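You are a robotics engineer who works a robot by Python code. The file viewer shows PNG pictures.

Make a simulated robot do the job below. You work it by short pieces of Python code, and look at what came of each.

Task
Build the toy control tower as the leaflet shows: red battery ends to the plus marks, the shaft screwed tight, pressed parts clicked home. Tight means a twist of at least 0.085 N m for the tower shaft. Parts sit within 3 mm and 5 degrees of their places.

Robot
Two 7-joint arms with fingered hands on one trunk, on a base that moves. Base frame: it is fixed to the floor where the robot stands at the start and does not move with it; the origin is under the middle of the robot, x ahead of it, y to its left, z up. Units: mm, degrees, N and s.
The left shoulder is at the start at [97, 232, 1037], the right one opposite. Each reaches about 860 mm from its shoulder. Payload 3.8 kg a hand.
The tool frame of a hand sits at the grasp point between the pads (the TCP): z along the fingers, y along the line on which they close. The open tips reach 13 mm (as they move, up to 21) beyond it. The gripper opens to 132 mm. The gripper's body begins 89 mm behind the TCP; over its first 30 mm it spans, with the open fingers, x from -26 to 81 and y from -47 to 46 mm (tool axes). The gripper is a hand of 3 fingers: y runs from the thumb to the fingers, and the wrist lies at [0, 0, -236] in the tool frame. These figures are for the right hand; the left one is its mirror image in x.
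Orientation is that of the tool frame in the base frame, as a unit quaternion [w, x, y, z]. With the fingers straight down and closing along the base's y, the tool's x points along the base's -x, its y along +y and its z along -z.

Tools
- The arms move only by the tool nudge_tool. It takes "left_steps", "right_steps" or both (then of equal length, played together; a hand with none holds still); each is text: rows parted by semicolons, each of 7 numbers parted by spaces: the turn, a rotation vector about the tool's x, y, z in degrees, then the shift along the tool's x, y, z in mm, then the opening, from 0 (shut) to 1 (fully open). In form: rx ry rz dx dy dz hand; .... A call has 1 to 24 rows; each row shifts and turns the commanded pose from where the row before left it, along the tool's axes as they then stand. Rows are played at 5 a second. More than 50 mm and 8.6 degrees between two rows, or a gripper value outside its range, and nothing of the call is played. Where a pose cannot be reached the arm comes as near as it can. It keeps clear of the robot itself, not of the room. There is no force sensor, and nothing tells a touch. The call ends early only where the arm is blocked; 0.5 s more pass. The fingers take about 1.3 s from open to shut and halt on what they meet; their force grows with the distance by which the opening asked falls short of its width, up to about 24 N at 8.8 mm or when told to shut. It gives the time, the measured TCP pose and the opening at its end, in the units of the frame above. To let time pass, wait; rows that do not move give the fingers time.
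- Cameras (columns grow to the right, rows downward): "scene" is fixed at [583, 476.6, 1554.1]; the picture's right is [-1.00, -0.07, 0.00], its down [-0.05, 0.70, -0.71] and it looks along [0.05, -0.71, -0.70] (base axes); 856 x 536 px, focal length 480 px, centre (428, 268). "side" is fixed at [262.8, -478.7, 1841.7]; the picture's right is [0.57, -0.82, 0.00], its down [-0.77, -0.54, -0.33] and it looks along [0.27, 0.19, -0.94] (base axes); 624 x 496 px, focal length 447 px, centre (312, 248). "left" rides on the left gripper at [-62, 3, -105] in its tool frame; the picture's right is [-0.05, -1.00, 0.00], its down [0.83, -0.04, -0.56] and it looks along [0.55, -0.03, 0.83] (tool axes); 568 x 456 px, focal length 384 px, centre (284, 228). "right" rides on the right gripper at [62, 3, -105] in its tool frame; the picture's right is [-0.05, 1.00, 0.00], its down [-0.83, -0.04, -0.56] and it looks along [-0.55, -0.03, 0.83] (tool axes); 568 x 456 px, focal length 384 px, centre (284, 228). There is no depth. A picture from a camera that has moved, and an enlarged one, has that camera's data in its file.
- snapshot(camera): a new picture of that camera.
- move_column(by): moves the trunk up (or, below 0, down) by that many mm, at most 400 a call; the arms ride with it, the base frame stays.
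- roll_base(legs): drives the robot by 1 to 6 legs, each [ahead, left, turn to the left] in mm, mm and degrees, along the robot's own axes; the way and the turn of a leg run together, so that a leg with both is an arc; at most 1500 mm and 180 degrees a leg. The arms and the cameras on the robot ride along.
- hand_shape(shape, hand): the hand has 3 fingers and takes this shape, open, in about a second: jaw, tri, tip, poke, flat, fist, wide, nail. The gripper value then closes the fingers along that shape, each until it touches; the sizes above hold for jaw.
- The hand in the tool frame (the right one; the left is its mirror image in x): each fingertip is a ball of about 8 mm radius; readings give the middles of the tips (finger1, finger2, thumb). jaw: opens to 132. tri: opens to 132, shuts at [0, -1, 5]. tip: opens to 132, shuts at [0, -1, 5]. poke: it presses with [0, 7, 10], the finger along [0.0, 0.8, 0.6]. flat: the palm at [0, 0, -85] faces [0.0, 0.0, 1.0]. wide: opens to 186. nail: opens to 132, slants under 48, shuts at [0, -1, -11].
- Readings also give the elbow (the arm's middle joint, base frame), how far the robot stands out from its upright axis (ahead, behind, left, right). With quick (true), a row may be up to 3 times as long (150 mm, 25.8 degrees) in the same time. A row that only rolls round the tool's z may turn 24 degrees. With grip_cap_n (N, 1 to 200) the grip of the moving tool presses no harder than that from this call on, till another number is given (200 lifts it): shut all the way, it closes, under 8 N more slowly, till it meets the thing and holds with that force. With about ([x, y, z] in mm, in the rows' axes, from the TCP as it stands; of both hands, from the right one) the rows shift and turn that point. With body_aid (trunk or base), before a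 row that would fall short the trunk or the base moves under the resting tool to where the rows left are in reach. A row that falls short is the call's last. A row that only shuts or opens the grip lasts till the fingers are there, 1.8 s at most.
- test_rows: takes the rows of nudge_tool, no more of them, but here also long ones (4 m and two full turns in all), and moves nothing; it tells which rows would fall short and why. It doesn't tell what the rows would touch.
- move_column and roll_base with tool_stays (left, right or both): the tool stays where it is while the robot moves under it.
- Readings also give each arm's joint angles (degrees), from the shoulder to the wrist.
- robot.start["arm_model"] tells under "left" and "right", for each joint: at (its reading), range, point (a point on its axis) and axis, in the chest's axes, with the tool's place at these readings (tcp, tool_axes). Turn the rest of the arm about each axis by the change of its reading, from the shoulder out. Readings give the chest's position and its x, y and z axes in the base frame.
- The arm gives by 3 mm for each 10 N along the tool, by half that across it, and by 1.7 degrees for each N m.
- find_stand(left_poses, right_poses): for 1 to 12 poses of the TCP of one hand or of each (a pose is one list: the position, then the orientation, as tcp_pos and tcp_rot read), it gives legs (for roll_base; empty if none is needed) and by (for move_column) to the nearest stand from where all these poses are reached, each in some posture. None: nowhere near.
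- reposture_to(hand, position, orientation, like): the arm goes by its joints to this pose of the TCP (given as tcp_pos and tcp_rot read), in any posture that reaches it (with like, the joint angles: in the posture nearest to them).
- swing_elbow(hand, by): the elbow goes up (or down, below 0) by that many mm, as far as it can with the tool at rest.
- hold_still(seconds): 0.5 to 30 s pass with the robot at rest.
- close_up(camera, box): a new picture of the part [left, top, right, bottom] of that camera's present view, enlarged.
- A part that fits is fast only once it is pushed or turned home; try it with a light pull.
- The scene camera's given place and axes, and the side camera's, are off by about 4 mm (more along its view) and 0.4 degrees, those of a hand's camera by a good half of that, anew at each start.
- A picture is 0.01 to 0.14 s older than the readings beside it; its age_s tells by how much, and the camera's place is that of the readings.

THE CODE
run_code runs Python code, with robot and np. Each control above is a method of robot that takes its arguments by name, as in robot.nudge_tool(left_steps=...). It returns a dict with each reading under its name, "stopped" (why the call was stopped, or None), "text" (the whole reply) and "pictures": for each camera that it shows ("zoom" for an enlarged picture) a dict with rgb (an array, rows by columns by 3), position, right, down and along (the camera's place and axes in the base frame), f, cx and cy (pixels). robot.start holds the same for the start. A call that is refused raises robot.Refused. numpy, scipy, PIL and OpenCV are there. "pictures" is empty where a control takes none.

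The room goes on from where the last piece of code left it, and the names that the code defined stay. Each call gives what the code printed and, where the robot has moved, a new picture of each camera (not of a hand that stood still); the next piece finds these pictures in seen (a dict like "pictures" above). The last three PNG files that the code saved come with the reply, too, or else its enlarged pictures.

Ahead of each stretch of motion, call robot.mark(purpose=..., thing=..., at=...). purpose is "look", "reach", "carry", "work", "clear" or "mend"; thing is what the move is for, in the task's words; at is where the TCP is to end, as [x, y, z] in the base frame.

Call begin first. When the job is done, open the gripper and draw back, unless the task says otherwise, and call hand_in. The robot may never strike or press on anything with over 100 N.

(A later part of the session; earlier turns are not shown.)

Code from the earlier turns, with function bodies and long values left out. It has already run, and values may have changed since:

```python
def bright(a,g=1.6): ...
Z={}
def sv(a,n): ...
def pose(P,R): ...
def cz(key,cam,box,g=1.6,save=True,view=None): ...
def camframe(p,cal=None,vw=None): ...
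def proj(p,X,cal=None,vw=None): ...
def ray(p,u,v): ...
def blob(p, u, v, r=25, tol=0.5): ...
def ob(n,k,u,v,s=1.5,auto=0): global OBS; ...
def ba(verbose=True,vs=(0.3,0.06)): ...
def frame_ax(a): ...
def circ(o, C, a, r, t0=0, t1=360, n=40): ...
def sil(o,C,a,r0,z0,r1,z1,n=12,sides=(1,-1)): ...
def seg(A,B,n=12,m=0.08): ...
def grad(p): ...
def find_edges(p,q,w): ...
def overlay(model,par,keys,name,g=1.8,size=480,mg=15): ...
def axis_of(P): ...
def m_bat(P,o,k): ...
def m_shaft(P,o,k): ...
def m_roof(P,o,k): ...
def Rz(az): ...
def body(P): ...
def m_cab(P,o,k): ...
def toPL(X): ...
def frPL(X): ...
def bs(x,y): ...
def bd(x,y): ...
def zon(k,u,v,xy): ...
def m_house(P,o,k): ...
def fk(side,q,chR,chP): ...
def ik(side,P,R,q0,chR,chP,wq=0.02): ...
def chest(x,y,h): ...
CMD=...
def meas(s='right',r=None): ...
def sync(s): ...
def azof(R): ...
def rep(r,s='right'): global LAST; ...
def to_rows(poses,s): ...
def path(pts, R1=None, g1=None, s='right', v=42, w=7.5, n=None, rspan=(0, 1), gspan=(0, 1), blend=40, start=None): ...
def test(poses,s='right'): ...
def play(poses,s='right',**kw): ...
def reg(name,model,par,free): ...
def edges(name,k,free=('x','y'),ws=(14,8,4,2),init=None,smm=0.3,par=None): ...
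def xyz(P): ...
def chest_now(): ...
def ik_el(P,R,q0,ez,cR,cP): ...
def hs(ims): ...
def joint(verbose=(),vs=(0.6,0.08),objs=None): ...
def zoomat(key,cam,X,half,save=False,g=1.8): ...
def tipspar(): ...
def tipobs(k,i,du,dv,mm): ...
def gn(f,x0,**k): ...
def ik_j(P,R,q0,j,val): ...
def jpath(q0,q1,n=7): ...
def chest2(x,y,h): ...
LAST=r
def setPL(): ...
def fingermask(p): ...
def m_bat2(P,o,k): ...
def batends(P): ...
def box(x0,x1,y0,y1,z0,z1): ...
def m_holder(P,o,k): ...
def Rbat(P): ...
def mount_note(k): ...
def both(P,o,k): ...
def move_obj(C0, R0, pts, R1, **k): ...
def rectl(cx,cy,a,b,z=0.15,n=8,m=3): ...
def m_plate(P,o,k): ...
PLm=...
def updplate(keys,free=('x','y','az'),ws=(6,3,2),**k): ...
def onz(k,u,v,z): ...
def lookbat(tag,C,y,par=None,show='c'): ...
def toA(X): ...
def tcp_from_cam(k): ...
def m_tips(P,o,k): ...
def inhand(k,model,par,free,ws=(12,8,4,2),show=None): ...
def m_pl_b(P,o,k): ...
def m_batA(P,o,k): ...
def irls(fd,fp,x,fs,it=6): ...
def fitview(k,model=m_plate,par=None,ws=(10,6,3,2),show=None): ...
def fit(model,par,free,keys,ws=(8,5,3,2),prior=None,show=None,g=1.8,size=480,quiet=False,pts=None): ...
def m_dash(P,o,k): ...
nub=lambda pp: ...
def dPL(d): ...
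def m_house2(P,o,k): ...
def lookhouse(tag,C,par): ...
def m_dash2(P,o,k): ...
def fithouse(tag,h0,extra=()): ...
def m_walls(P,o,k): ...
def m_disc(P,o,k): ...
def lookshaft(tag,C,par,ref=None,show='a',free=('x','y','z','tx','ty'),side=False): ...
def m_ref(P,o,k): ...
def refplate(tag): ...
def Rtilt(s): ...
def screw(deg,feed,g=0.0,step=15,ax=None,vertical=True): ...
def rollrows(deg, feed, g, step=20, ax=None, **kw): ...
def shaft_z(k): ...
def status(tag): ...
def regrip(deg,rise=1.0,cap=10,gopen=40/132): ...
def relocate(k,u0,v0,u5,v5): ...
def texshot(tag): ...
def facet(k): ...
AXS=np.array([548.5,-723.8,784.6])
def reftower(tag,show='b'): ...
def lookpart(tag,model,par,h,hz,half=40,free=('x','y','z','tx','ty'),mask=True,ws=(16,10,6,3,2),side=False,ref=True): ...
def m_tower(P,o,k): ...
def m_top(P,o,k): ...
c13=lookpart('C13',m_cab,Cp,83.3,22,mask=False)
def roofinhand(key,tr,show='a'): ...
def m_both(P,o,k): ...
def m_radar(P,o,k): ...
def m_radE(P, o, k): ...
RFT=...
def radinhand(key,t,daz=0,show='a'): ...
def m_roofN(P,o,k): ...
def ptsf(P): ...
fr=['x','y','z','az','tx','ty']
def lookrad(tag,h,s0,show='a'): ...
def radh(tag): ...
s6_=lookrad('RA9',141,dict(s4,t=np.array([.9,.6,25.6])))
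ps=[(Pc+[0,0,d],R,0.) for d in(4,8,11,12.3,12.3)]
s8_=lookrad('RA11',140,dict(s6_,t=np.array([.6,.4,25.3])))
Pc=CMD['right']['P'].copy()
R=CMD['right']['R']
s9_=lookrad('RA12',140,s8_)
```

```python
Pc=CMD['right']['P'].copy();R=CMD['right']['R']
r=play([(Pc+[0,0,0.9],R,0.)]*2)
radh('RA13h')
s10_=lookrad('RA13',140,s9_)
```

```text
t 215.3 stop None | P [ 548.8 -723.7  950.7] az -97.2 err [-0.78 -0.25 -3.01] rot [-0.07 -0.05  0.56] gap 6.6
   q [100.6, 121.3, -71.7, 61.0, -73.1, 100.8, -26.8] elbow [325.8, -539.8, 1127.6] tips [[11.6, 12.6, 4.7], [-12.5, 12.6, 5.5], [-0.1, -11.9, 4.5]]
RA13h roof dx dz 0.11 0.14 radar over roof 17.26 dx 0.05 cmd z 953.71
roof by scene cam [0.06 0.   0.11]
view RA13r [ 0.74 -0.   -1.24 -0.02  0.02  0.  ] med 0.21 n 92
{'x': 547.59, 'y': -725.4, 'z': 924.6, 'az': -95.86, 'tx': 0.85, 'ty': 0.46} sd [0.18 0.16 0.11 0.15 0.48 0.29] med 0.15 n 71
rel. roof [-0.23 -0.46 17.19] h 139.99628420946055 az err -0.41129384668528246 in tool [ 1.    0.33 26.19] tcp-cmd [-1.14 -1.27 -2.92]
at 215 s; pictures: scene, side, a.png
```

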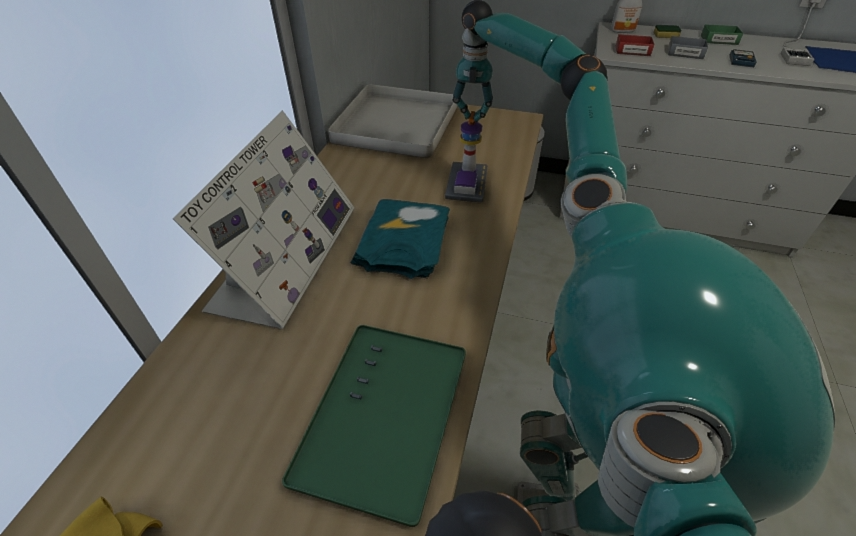

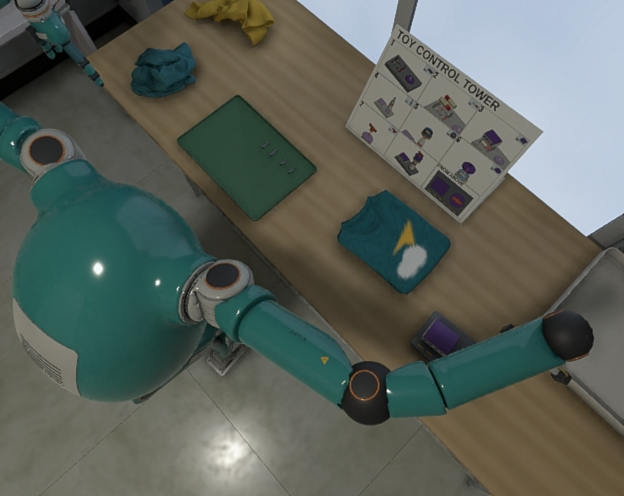

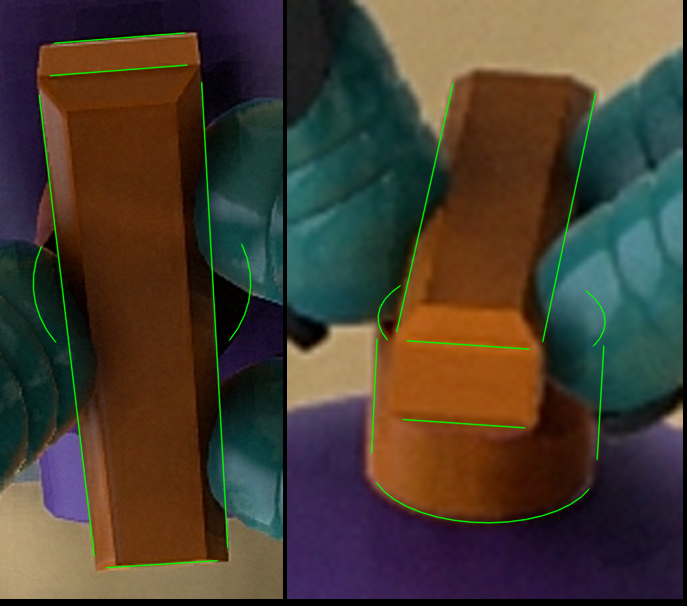

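```python
ks=list(Z.keys());i=ks.index('RG');print(ks[max(0,i-75):i])
for n in ['c5','c6','c7','c8','c9','c10','c11','c12','c13']:
    c_=globals()[n];print(n,round(c_['x'],2),round(c_['y'],2),round(c_['z']-784.6,2),round(c_.get('tx',0),2),round(c_.get('ty',0),2))
print(c13)
for k in ks[max(0,i-75):i]:
    if Z[k]['cam']=='right': print(k,Z[k]['position'])
```

```text
['S8p', 'S9', 'S9s', 'S9k', 'S9p', 'S10s', 'S10p', 'S11s', 'S11p', 'S12s', 'S12p', 'S13s', 'S13p', 'T1s', 'T1d', 'T1', 'T2s', 'T2k', 'T2', 'T3k', 'T3', 'T3s', 'T3p', 'T4', 'T4s', 'T4p', 'T5', 'T5s', 'T5p', 'T6s', 'T6', 'T6p', 'C4', 'Pd3', 'Ps3', 'C5', 'C5s', 'C5d', 'C6', 'C6s', 'C6k', 'C6p', 'C7', 'C7s', 'C7k', 'C7p', 'C8', 'C8s', 'C8k', 'C8p', 'C9', 'C9s', 'C9k', 'C9p', 'C10', 'C10s', 'C10k', 'C10p', 'C11', 'C11s', 'C11k', 'C11p', 'C12', 'C12s', 'C12k', 'C12p', 'C13', 'C13s', 'C13k', 'C13p', 'R4', 'Ps4', 'Pd4', 'rad_sc2', 'rad_sd2']
c5 659.41 158.09 -21.12 0 0
c6 550.0 -725.35 135.19 -0.3 0.5
c7 549.92 -723.9 104.07 0.09 0.1
c8 548.42 -723.84 84.12 0.19 -0.24
c9 548.05 -723.63 82.15 -0.13 -0.08
c10 548.9 -723.53 82.95 0.8 0.13
c11 548.58 -723.85 86.26 0.63 -0.2
c12 548.12 -723.73 82.18 -0.12 0.01
c13 548.86 -723.81 83.9 -0.81 0.71
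{'x': 548.8607126740618, 'y': -723.8078638618149, 'z': 868.504225539508, 'h': 39.81863269533515, 'ro': 24.991903966672467, 'ri': 21.509256417751267, 'rb': 29.468119226539574, 'hb': 19.13504925627644, 'rh': 9.48048016105119, 'hl': 9.982452999643774, 'hf': 18.97739137995845, 'tx': -0.8061736676655067, 'ty': 0.7101636562344185}
S9 [ 550.3 -780.9  969.2]
S9k [ 550.3 -780.9  969.2]
T1 [ 562.9 -660.7  964.8]
T2k [ 562.9 -660.7  964.8]
T2 [ 562.9 -660.7  964.8]
T3k [ 574.8 -698.8  963.4]
T3 [ 574.8 -698.8  963.4]
T4 [ 505.4 -790.3  963.7]
T5 [ 499.3 -777.2  964.7]
T6 [ 486.8 -738.4  965.3]
C4 [656.8  96.6 930.2]
C5 [657.   96.1 903.4]
C6 [ 548.4 -787.  1059.3]
C6k [ 548.4 -787.  1059.3]
C7 [ 549.7 -786.3 1027.8]
C7k [ 549.7 -786.3 1027.8]
C8 [ 547.1 -785.8 1008. ]
C8k [ 547.1 -785.8 1008. ]
C9 [ 546.9 -785.  1004.6]
C9k [ 546.9 -785.  1004.6]
C10 [ 548.5 -785.5 1007.3]
C10k [ 548.5 -785.5 1007.3]
C11 [ 547.8 -785.6 1011.3]
C11k [ 547.8 -785.6 1011.3]
C12 [ 545.4 -785.6 1004.7]
C12k [ 545.4 -785.6 1004.7]
C13 [ 547.3 -785.5 1008.9]
C13k [ 547.3 -785.5 1008.9]
R4 [707.9  30.4 907.4]
at 215 s; pictures: none, as the robot has not moved
```

```python
Pc=CMD['right']['P'].copy();R=CMD['right']['R']
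Pe=np.array([505,-540,1020.])
robot.mark(purpose='clear',thing='radar',at=[float(v) for v in Pe])
P0=Pc-[0,0,1.8]
ps0=[(P0,R,0.),(P0,R,40/132)]
ps1=path([P0+[0,0,55],Pe],g1=80/132,v=36,blend=35,start=(P0,R,40/132),gspan=(0,.6))
print(np.array([p[0] for p in ps1]))
if test(ps0+ps1):
    r=play(ps0+ps1+[ps1[-1]],grip_cap_n=24)
    zoomat('F1s','scene',AXS+[0,0,125],30);zoomat('F1d','side',AXS+[0,0,125],30)
    zoomat('F2s','scene',AXS+[0,20,70],110);zoomat('F2d','side',AXS+[0,30,60],110)
    sv(hs([bright(Z['F2s']['rgb'],1.8)[:,200:660],bright(Z['F2d']['rgb'],1.7)]),'c')
    rf=fit(m_roof,RFT,['x','y','z','tx','ty'],['F1s','F1d'],ws=(4,3,2),quiet=False)
    def m_radF(P,o,k): return m_radE(P,o,k) if Z[k]['cam']=='scene' else m_radar(P,o,k)[:-4]
    ra=fit(m_radF,dict(s10_,_v={}),fr,['F1s','F1d'],ws=(4,3,2),show='a',g=1.9)
    zoomat('F1p','scene',frPL([-45,0,10]),30);p=fit(m_ref,PLm,['x','y','az'],['F1p'],ws=(6,3,2))
    print('radar rel roof',xyz(ra)-xyz(rf),'az err',ra['az']-p['az'],'roof rel foot',xyz(rf)-AXS)
```

```text
[[ 549.58 -723.45  961.85]
 [ 549.21 -721.95  984.93]
 [ 544.01 -700.54 1007.42]
 [ 536.23 -668.54 1010.83]
 [ 528.43 -636.41 1013.12]
 [ 520.62 -604.27 1015.41]
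 [ 512.81 -572.14 1017.71]
 [ 507.34 -549.64 1019.31]
 [ 505.   -540.   1020.  ]]
11 rows: every row is in reach
right fingertips at the last pose, as now bent (base frame): [[489.0, -550.0, 1013.0], [491.0, -526.0, 1014.0], [514.0, -542.0, 1014.0]]
t 219.0 stop None | P [ 503.8 -540.  1018.1] az -97.4 err [-1.2  0.  -1.9] rot [ 0.09 -0.06  0.39] gap 80.3
   q [98.4, 141.6, -55.1, 104.9, -57.8, 104.4, 3.8] elbow [222.1, -496.7, 1170.0] tips [[12.3, 47.2, 6.2], [-12.3, 48.3, 5.3], [0.6, -48.9, 4.1]]
{'x': 547.81, 'y': -724.89, 'z': 907.48, 'tx': 0.1, 'ty': -0.25} sd [0.07 0.08 0.1  0.23 0.19] med 0.14 n 142
{'x': 547.93, 'y': -725.29, 'z': 923.49, 'az': -96.05, 'tx': 0.48, 'ty': 0.21} sd [0.28 0.21 0.17 0.34 0.82 0.6 ] med 0.3 n 81
{'x': 547.7, 'y': -725.22, 'az': -95.44} sd [0.07 0.1  0.05] med 0.17 n 233
radar rel roof [ 0.12 -0.4  16.01] az err -0.6077226004590557 roof rel foot [ -0.01   0.2  122.88]
at 219 s; pictures: scene, right, side, c.png, a.png
```

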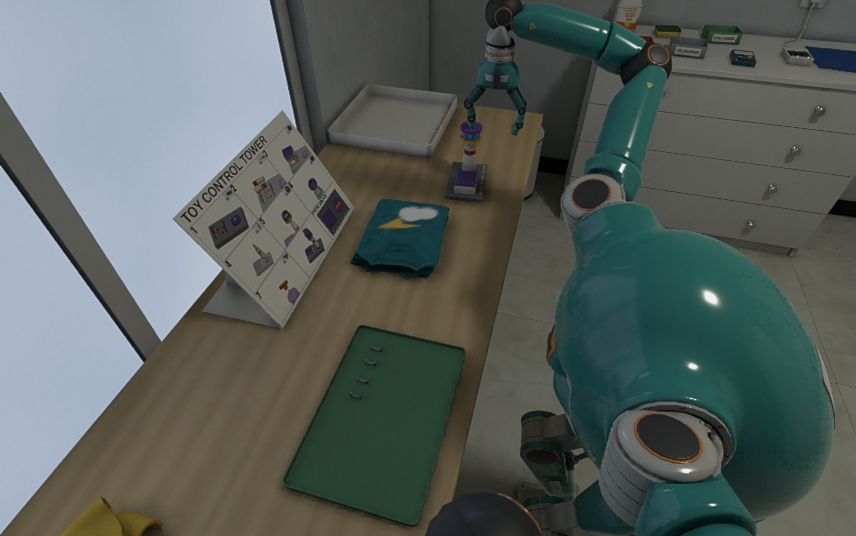

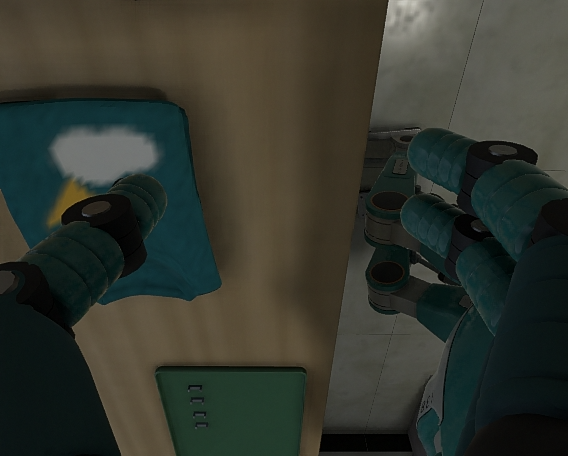

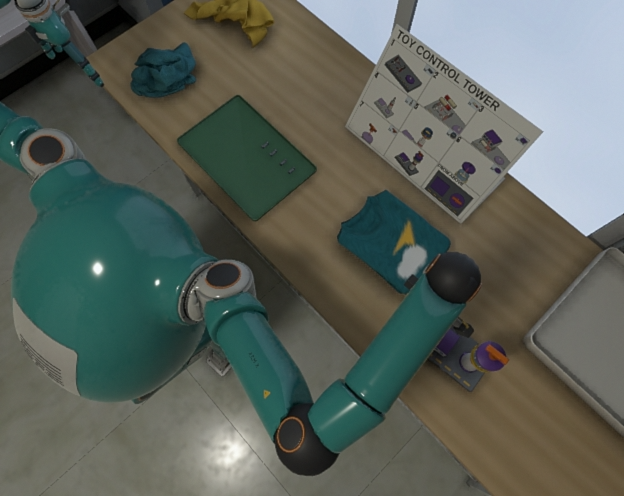

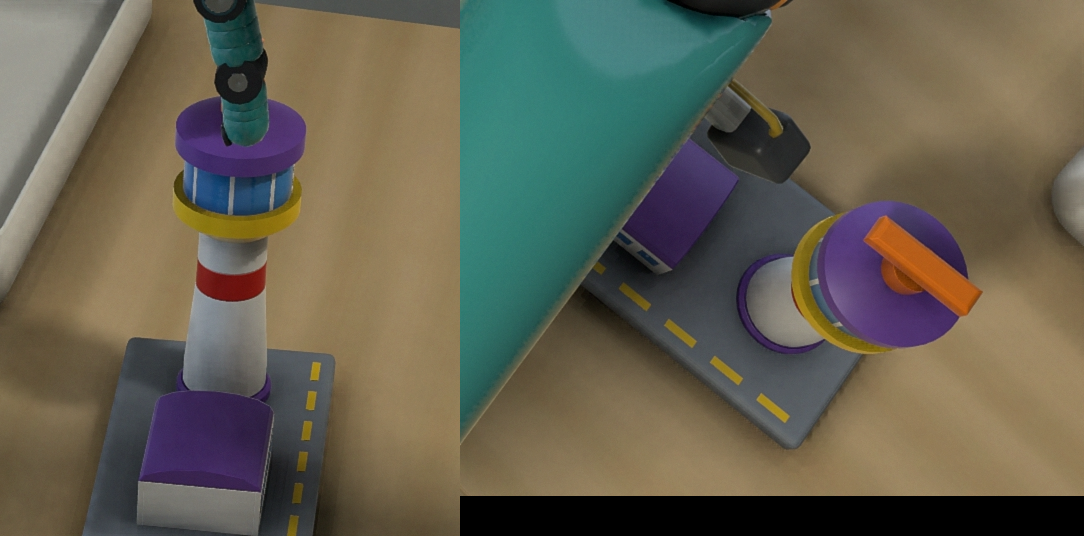

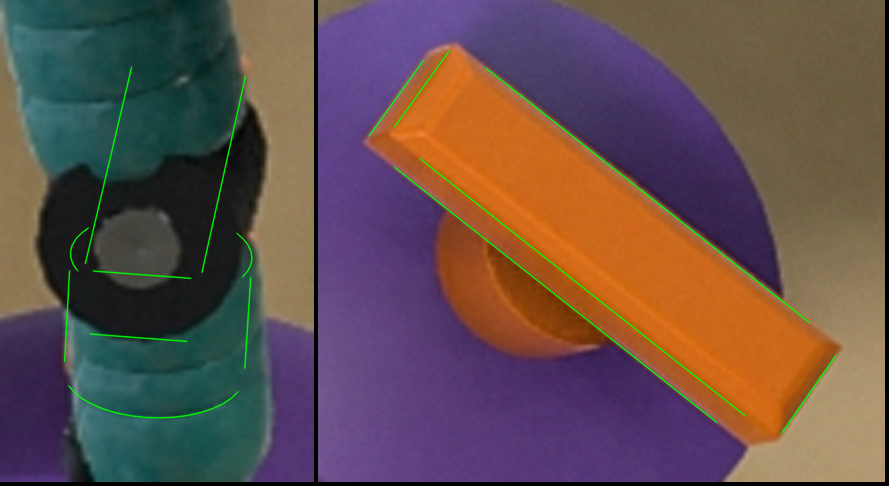

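```python
def m_radS(P,o,k): return m_radar(P,o,k)[:-4]+[circ(o,xyz(P),axis_of(P),P['rh'],-70,70,16)]
ra=fit(m_radS,dict(s10_,z=rf['z']+17.2,tx=0,ty=0,_v={}),['x','y','az'],['F1d'],ws=(4,3,2),show='a',g=1.9)
print('radar rel roof',xyz(ra)-xyz(rf),'az err',ra['az']-p['az'])
n1=robot.snapshot(camera='scene')['pictures']['scene']['rgb'];n2=robot.snapshot(camera='side')['pictures']['side']['rgb']
sv(np.vstack([hs([bright(robot.start['pictures']['scene']['rgb'],1.4),bright(robot.start['pictures']['side']['rgb'],1.4)]),hs([bright(n1,1.4),bright(n2,1.4)])]),'b')
print(LAST['left_tcp_pos'],LAST['left_finger_gap'])
```

```text
{'x': 547.78, 'y': -724.94, 'az': -96.05} sd [0.06 0.09 0.29] med 0.36 n 57
radar rel roof [-0.03 -0.05 17.2 ] az err -0.6071528687381971
[557.1, 395.2, 1009.9] 131.7
at 219 s; pictures: a.png, b.png
```

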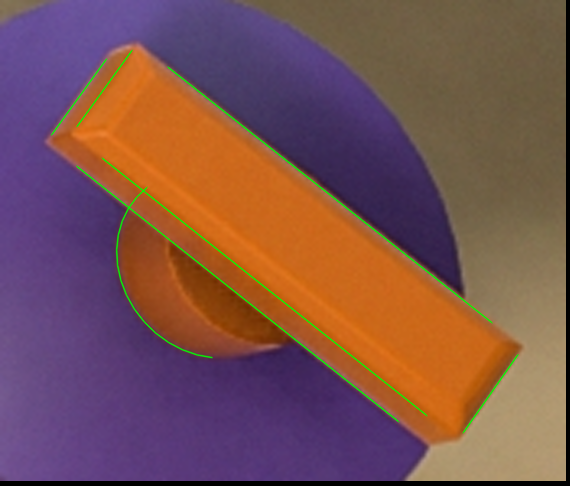

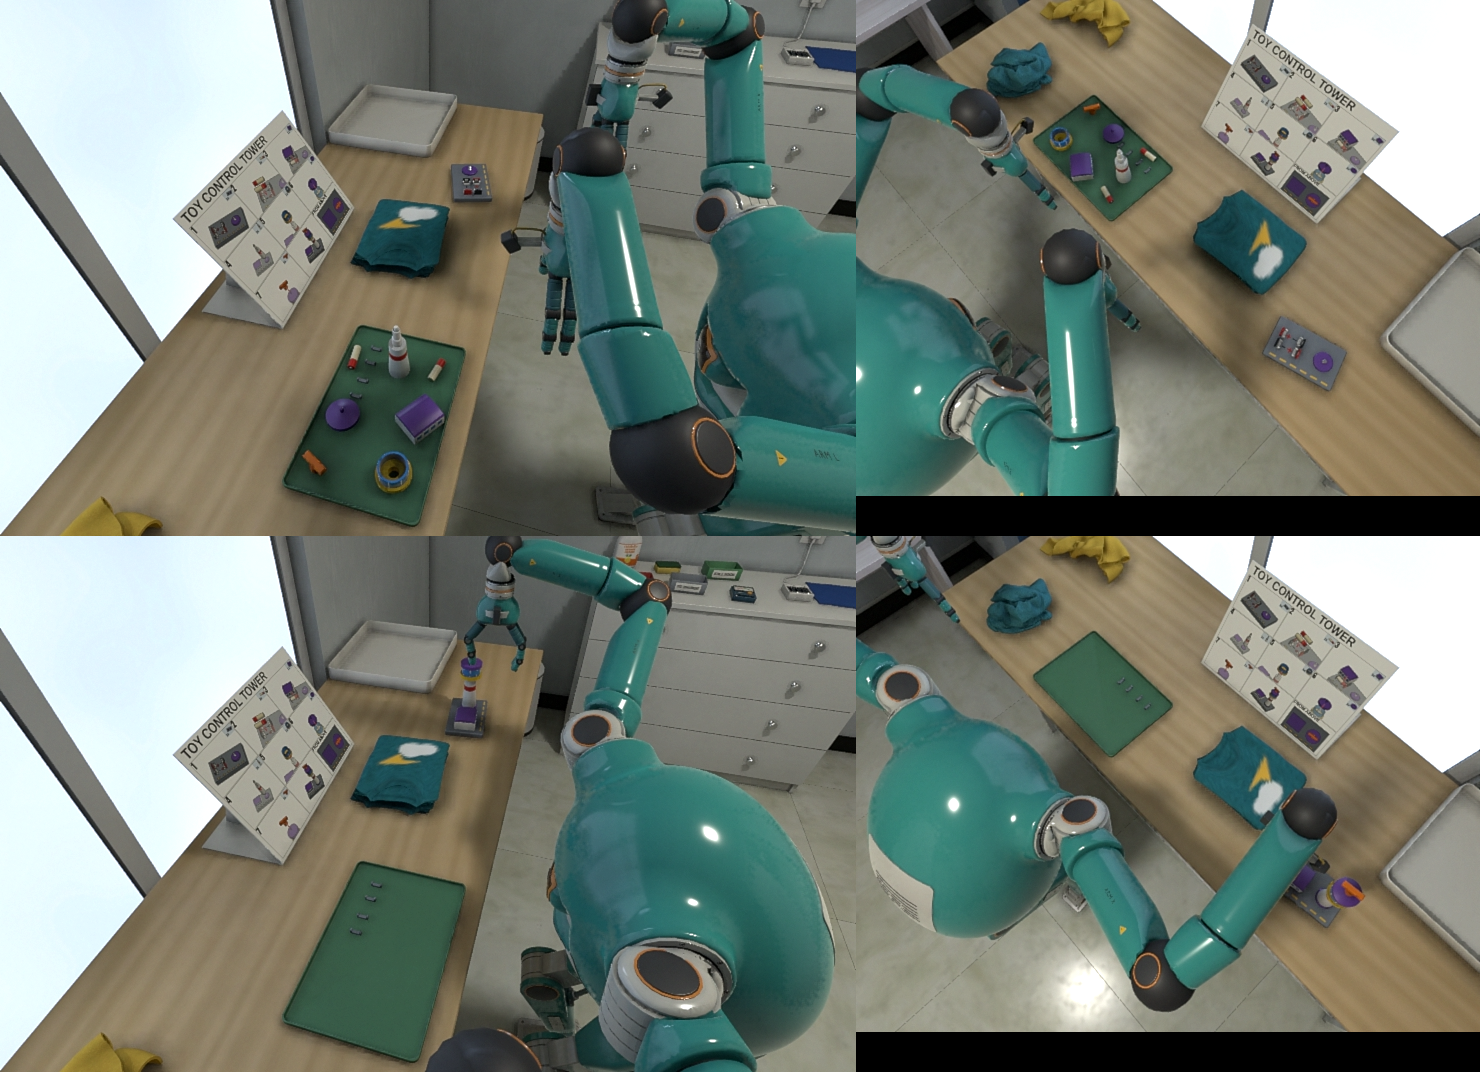

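Request:
hand_in()

```text
Handed in.
```

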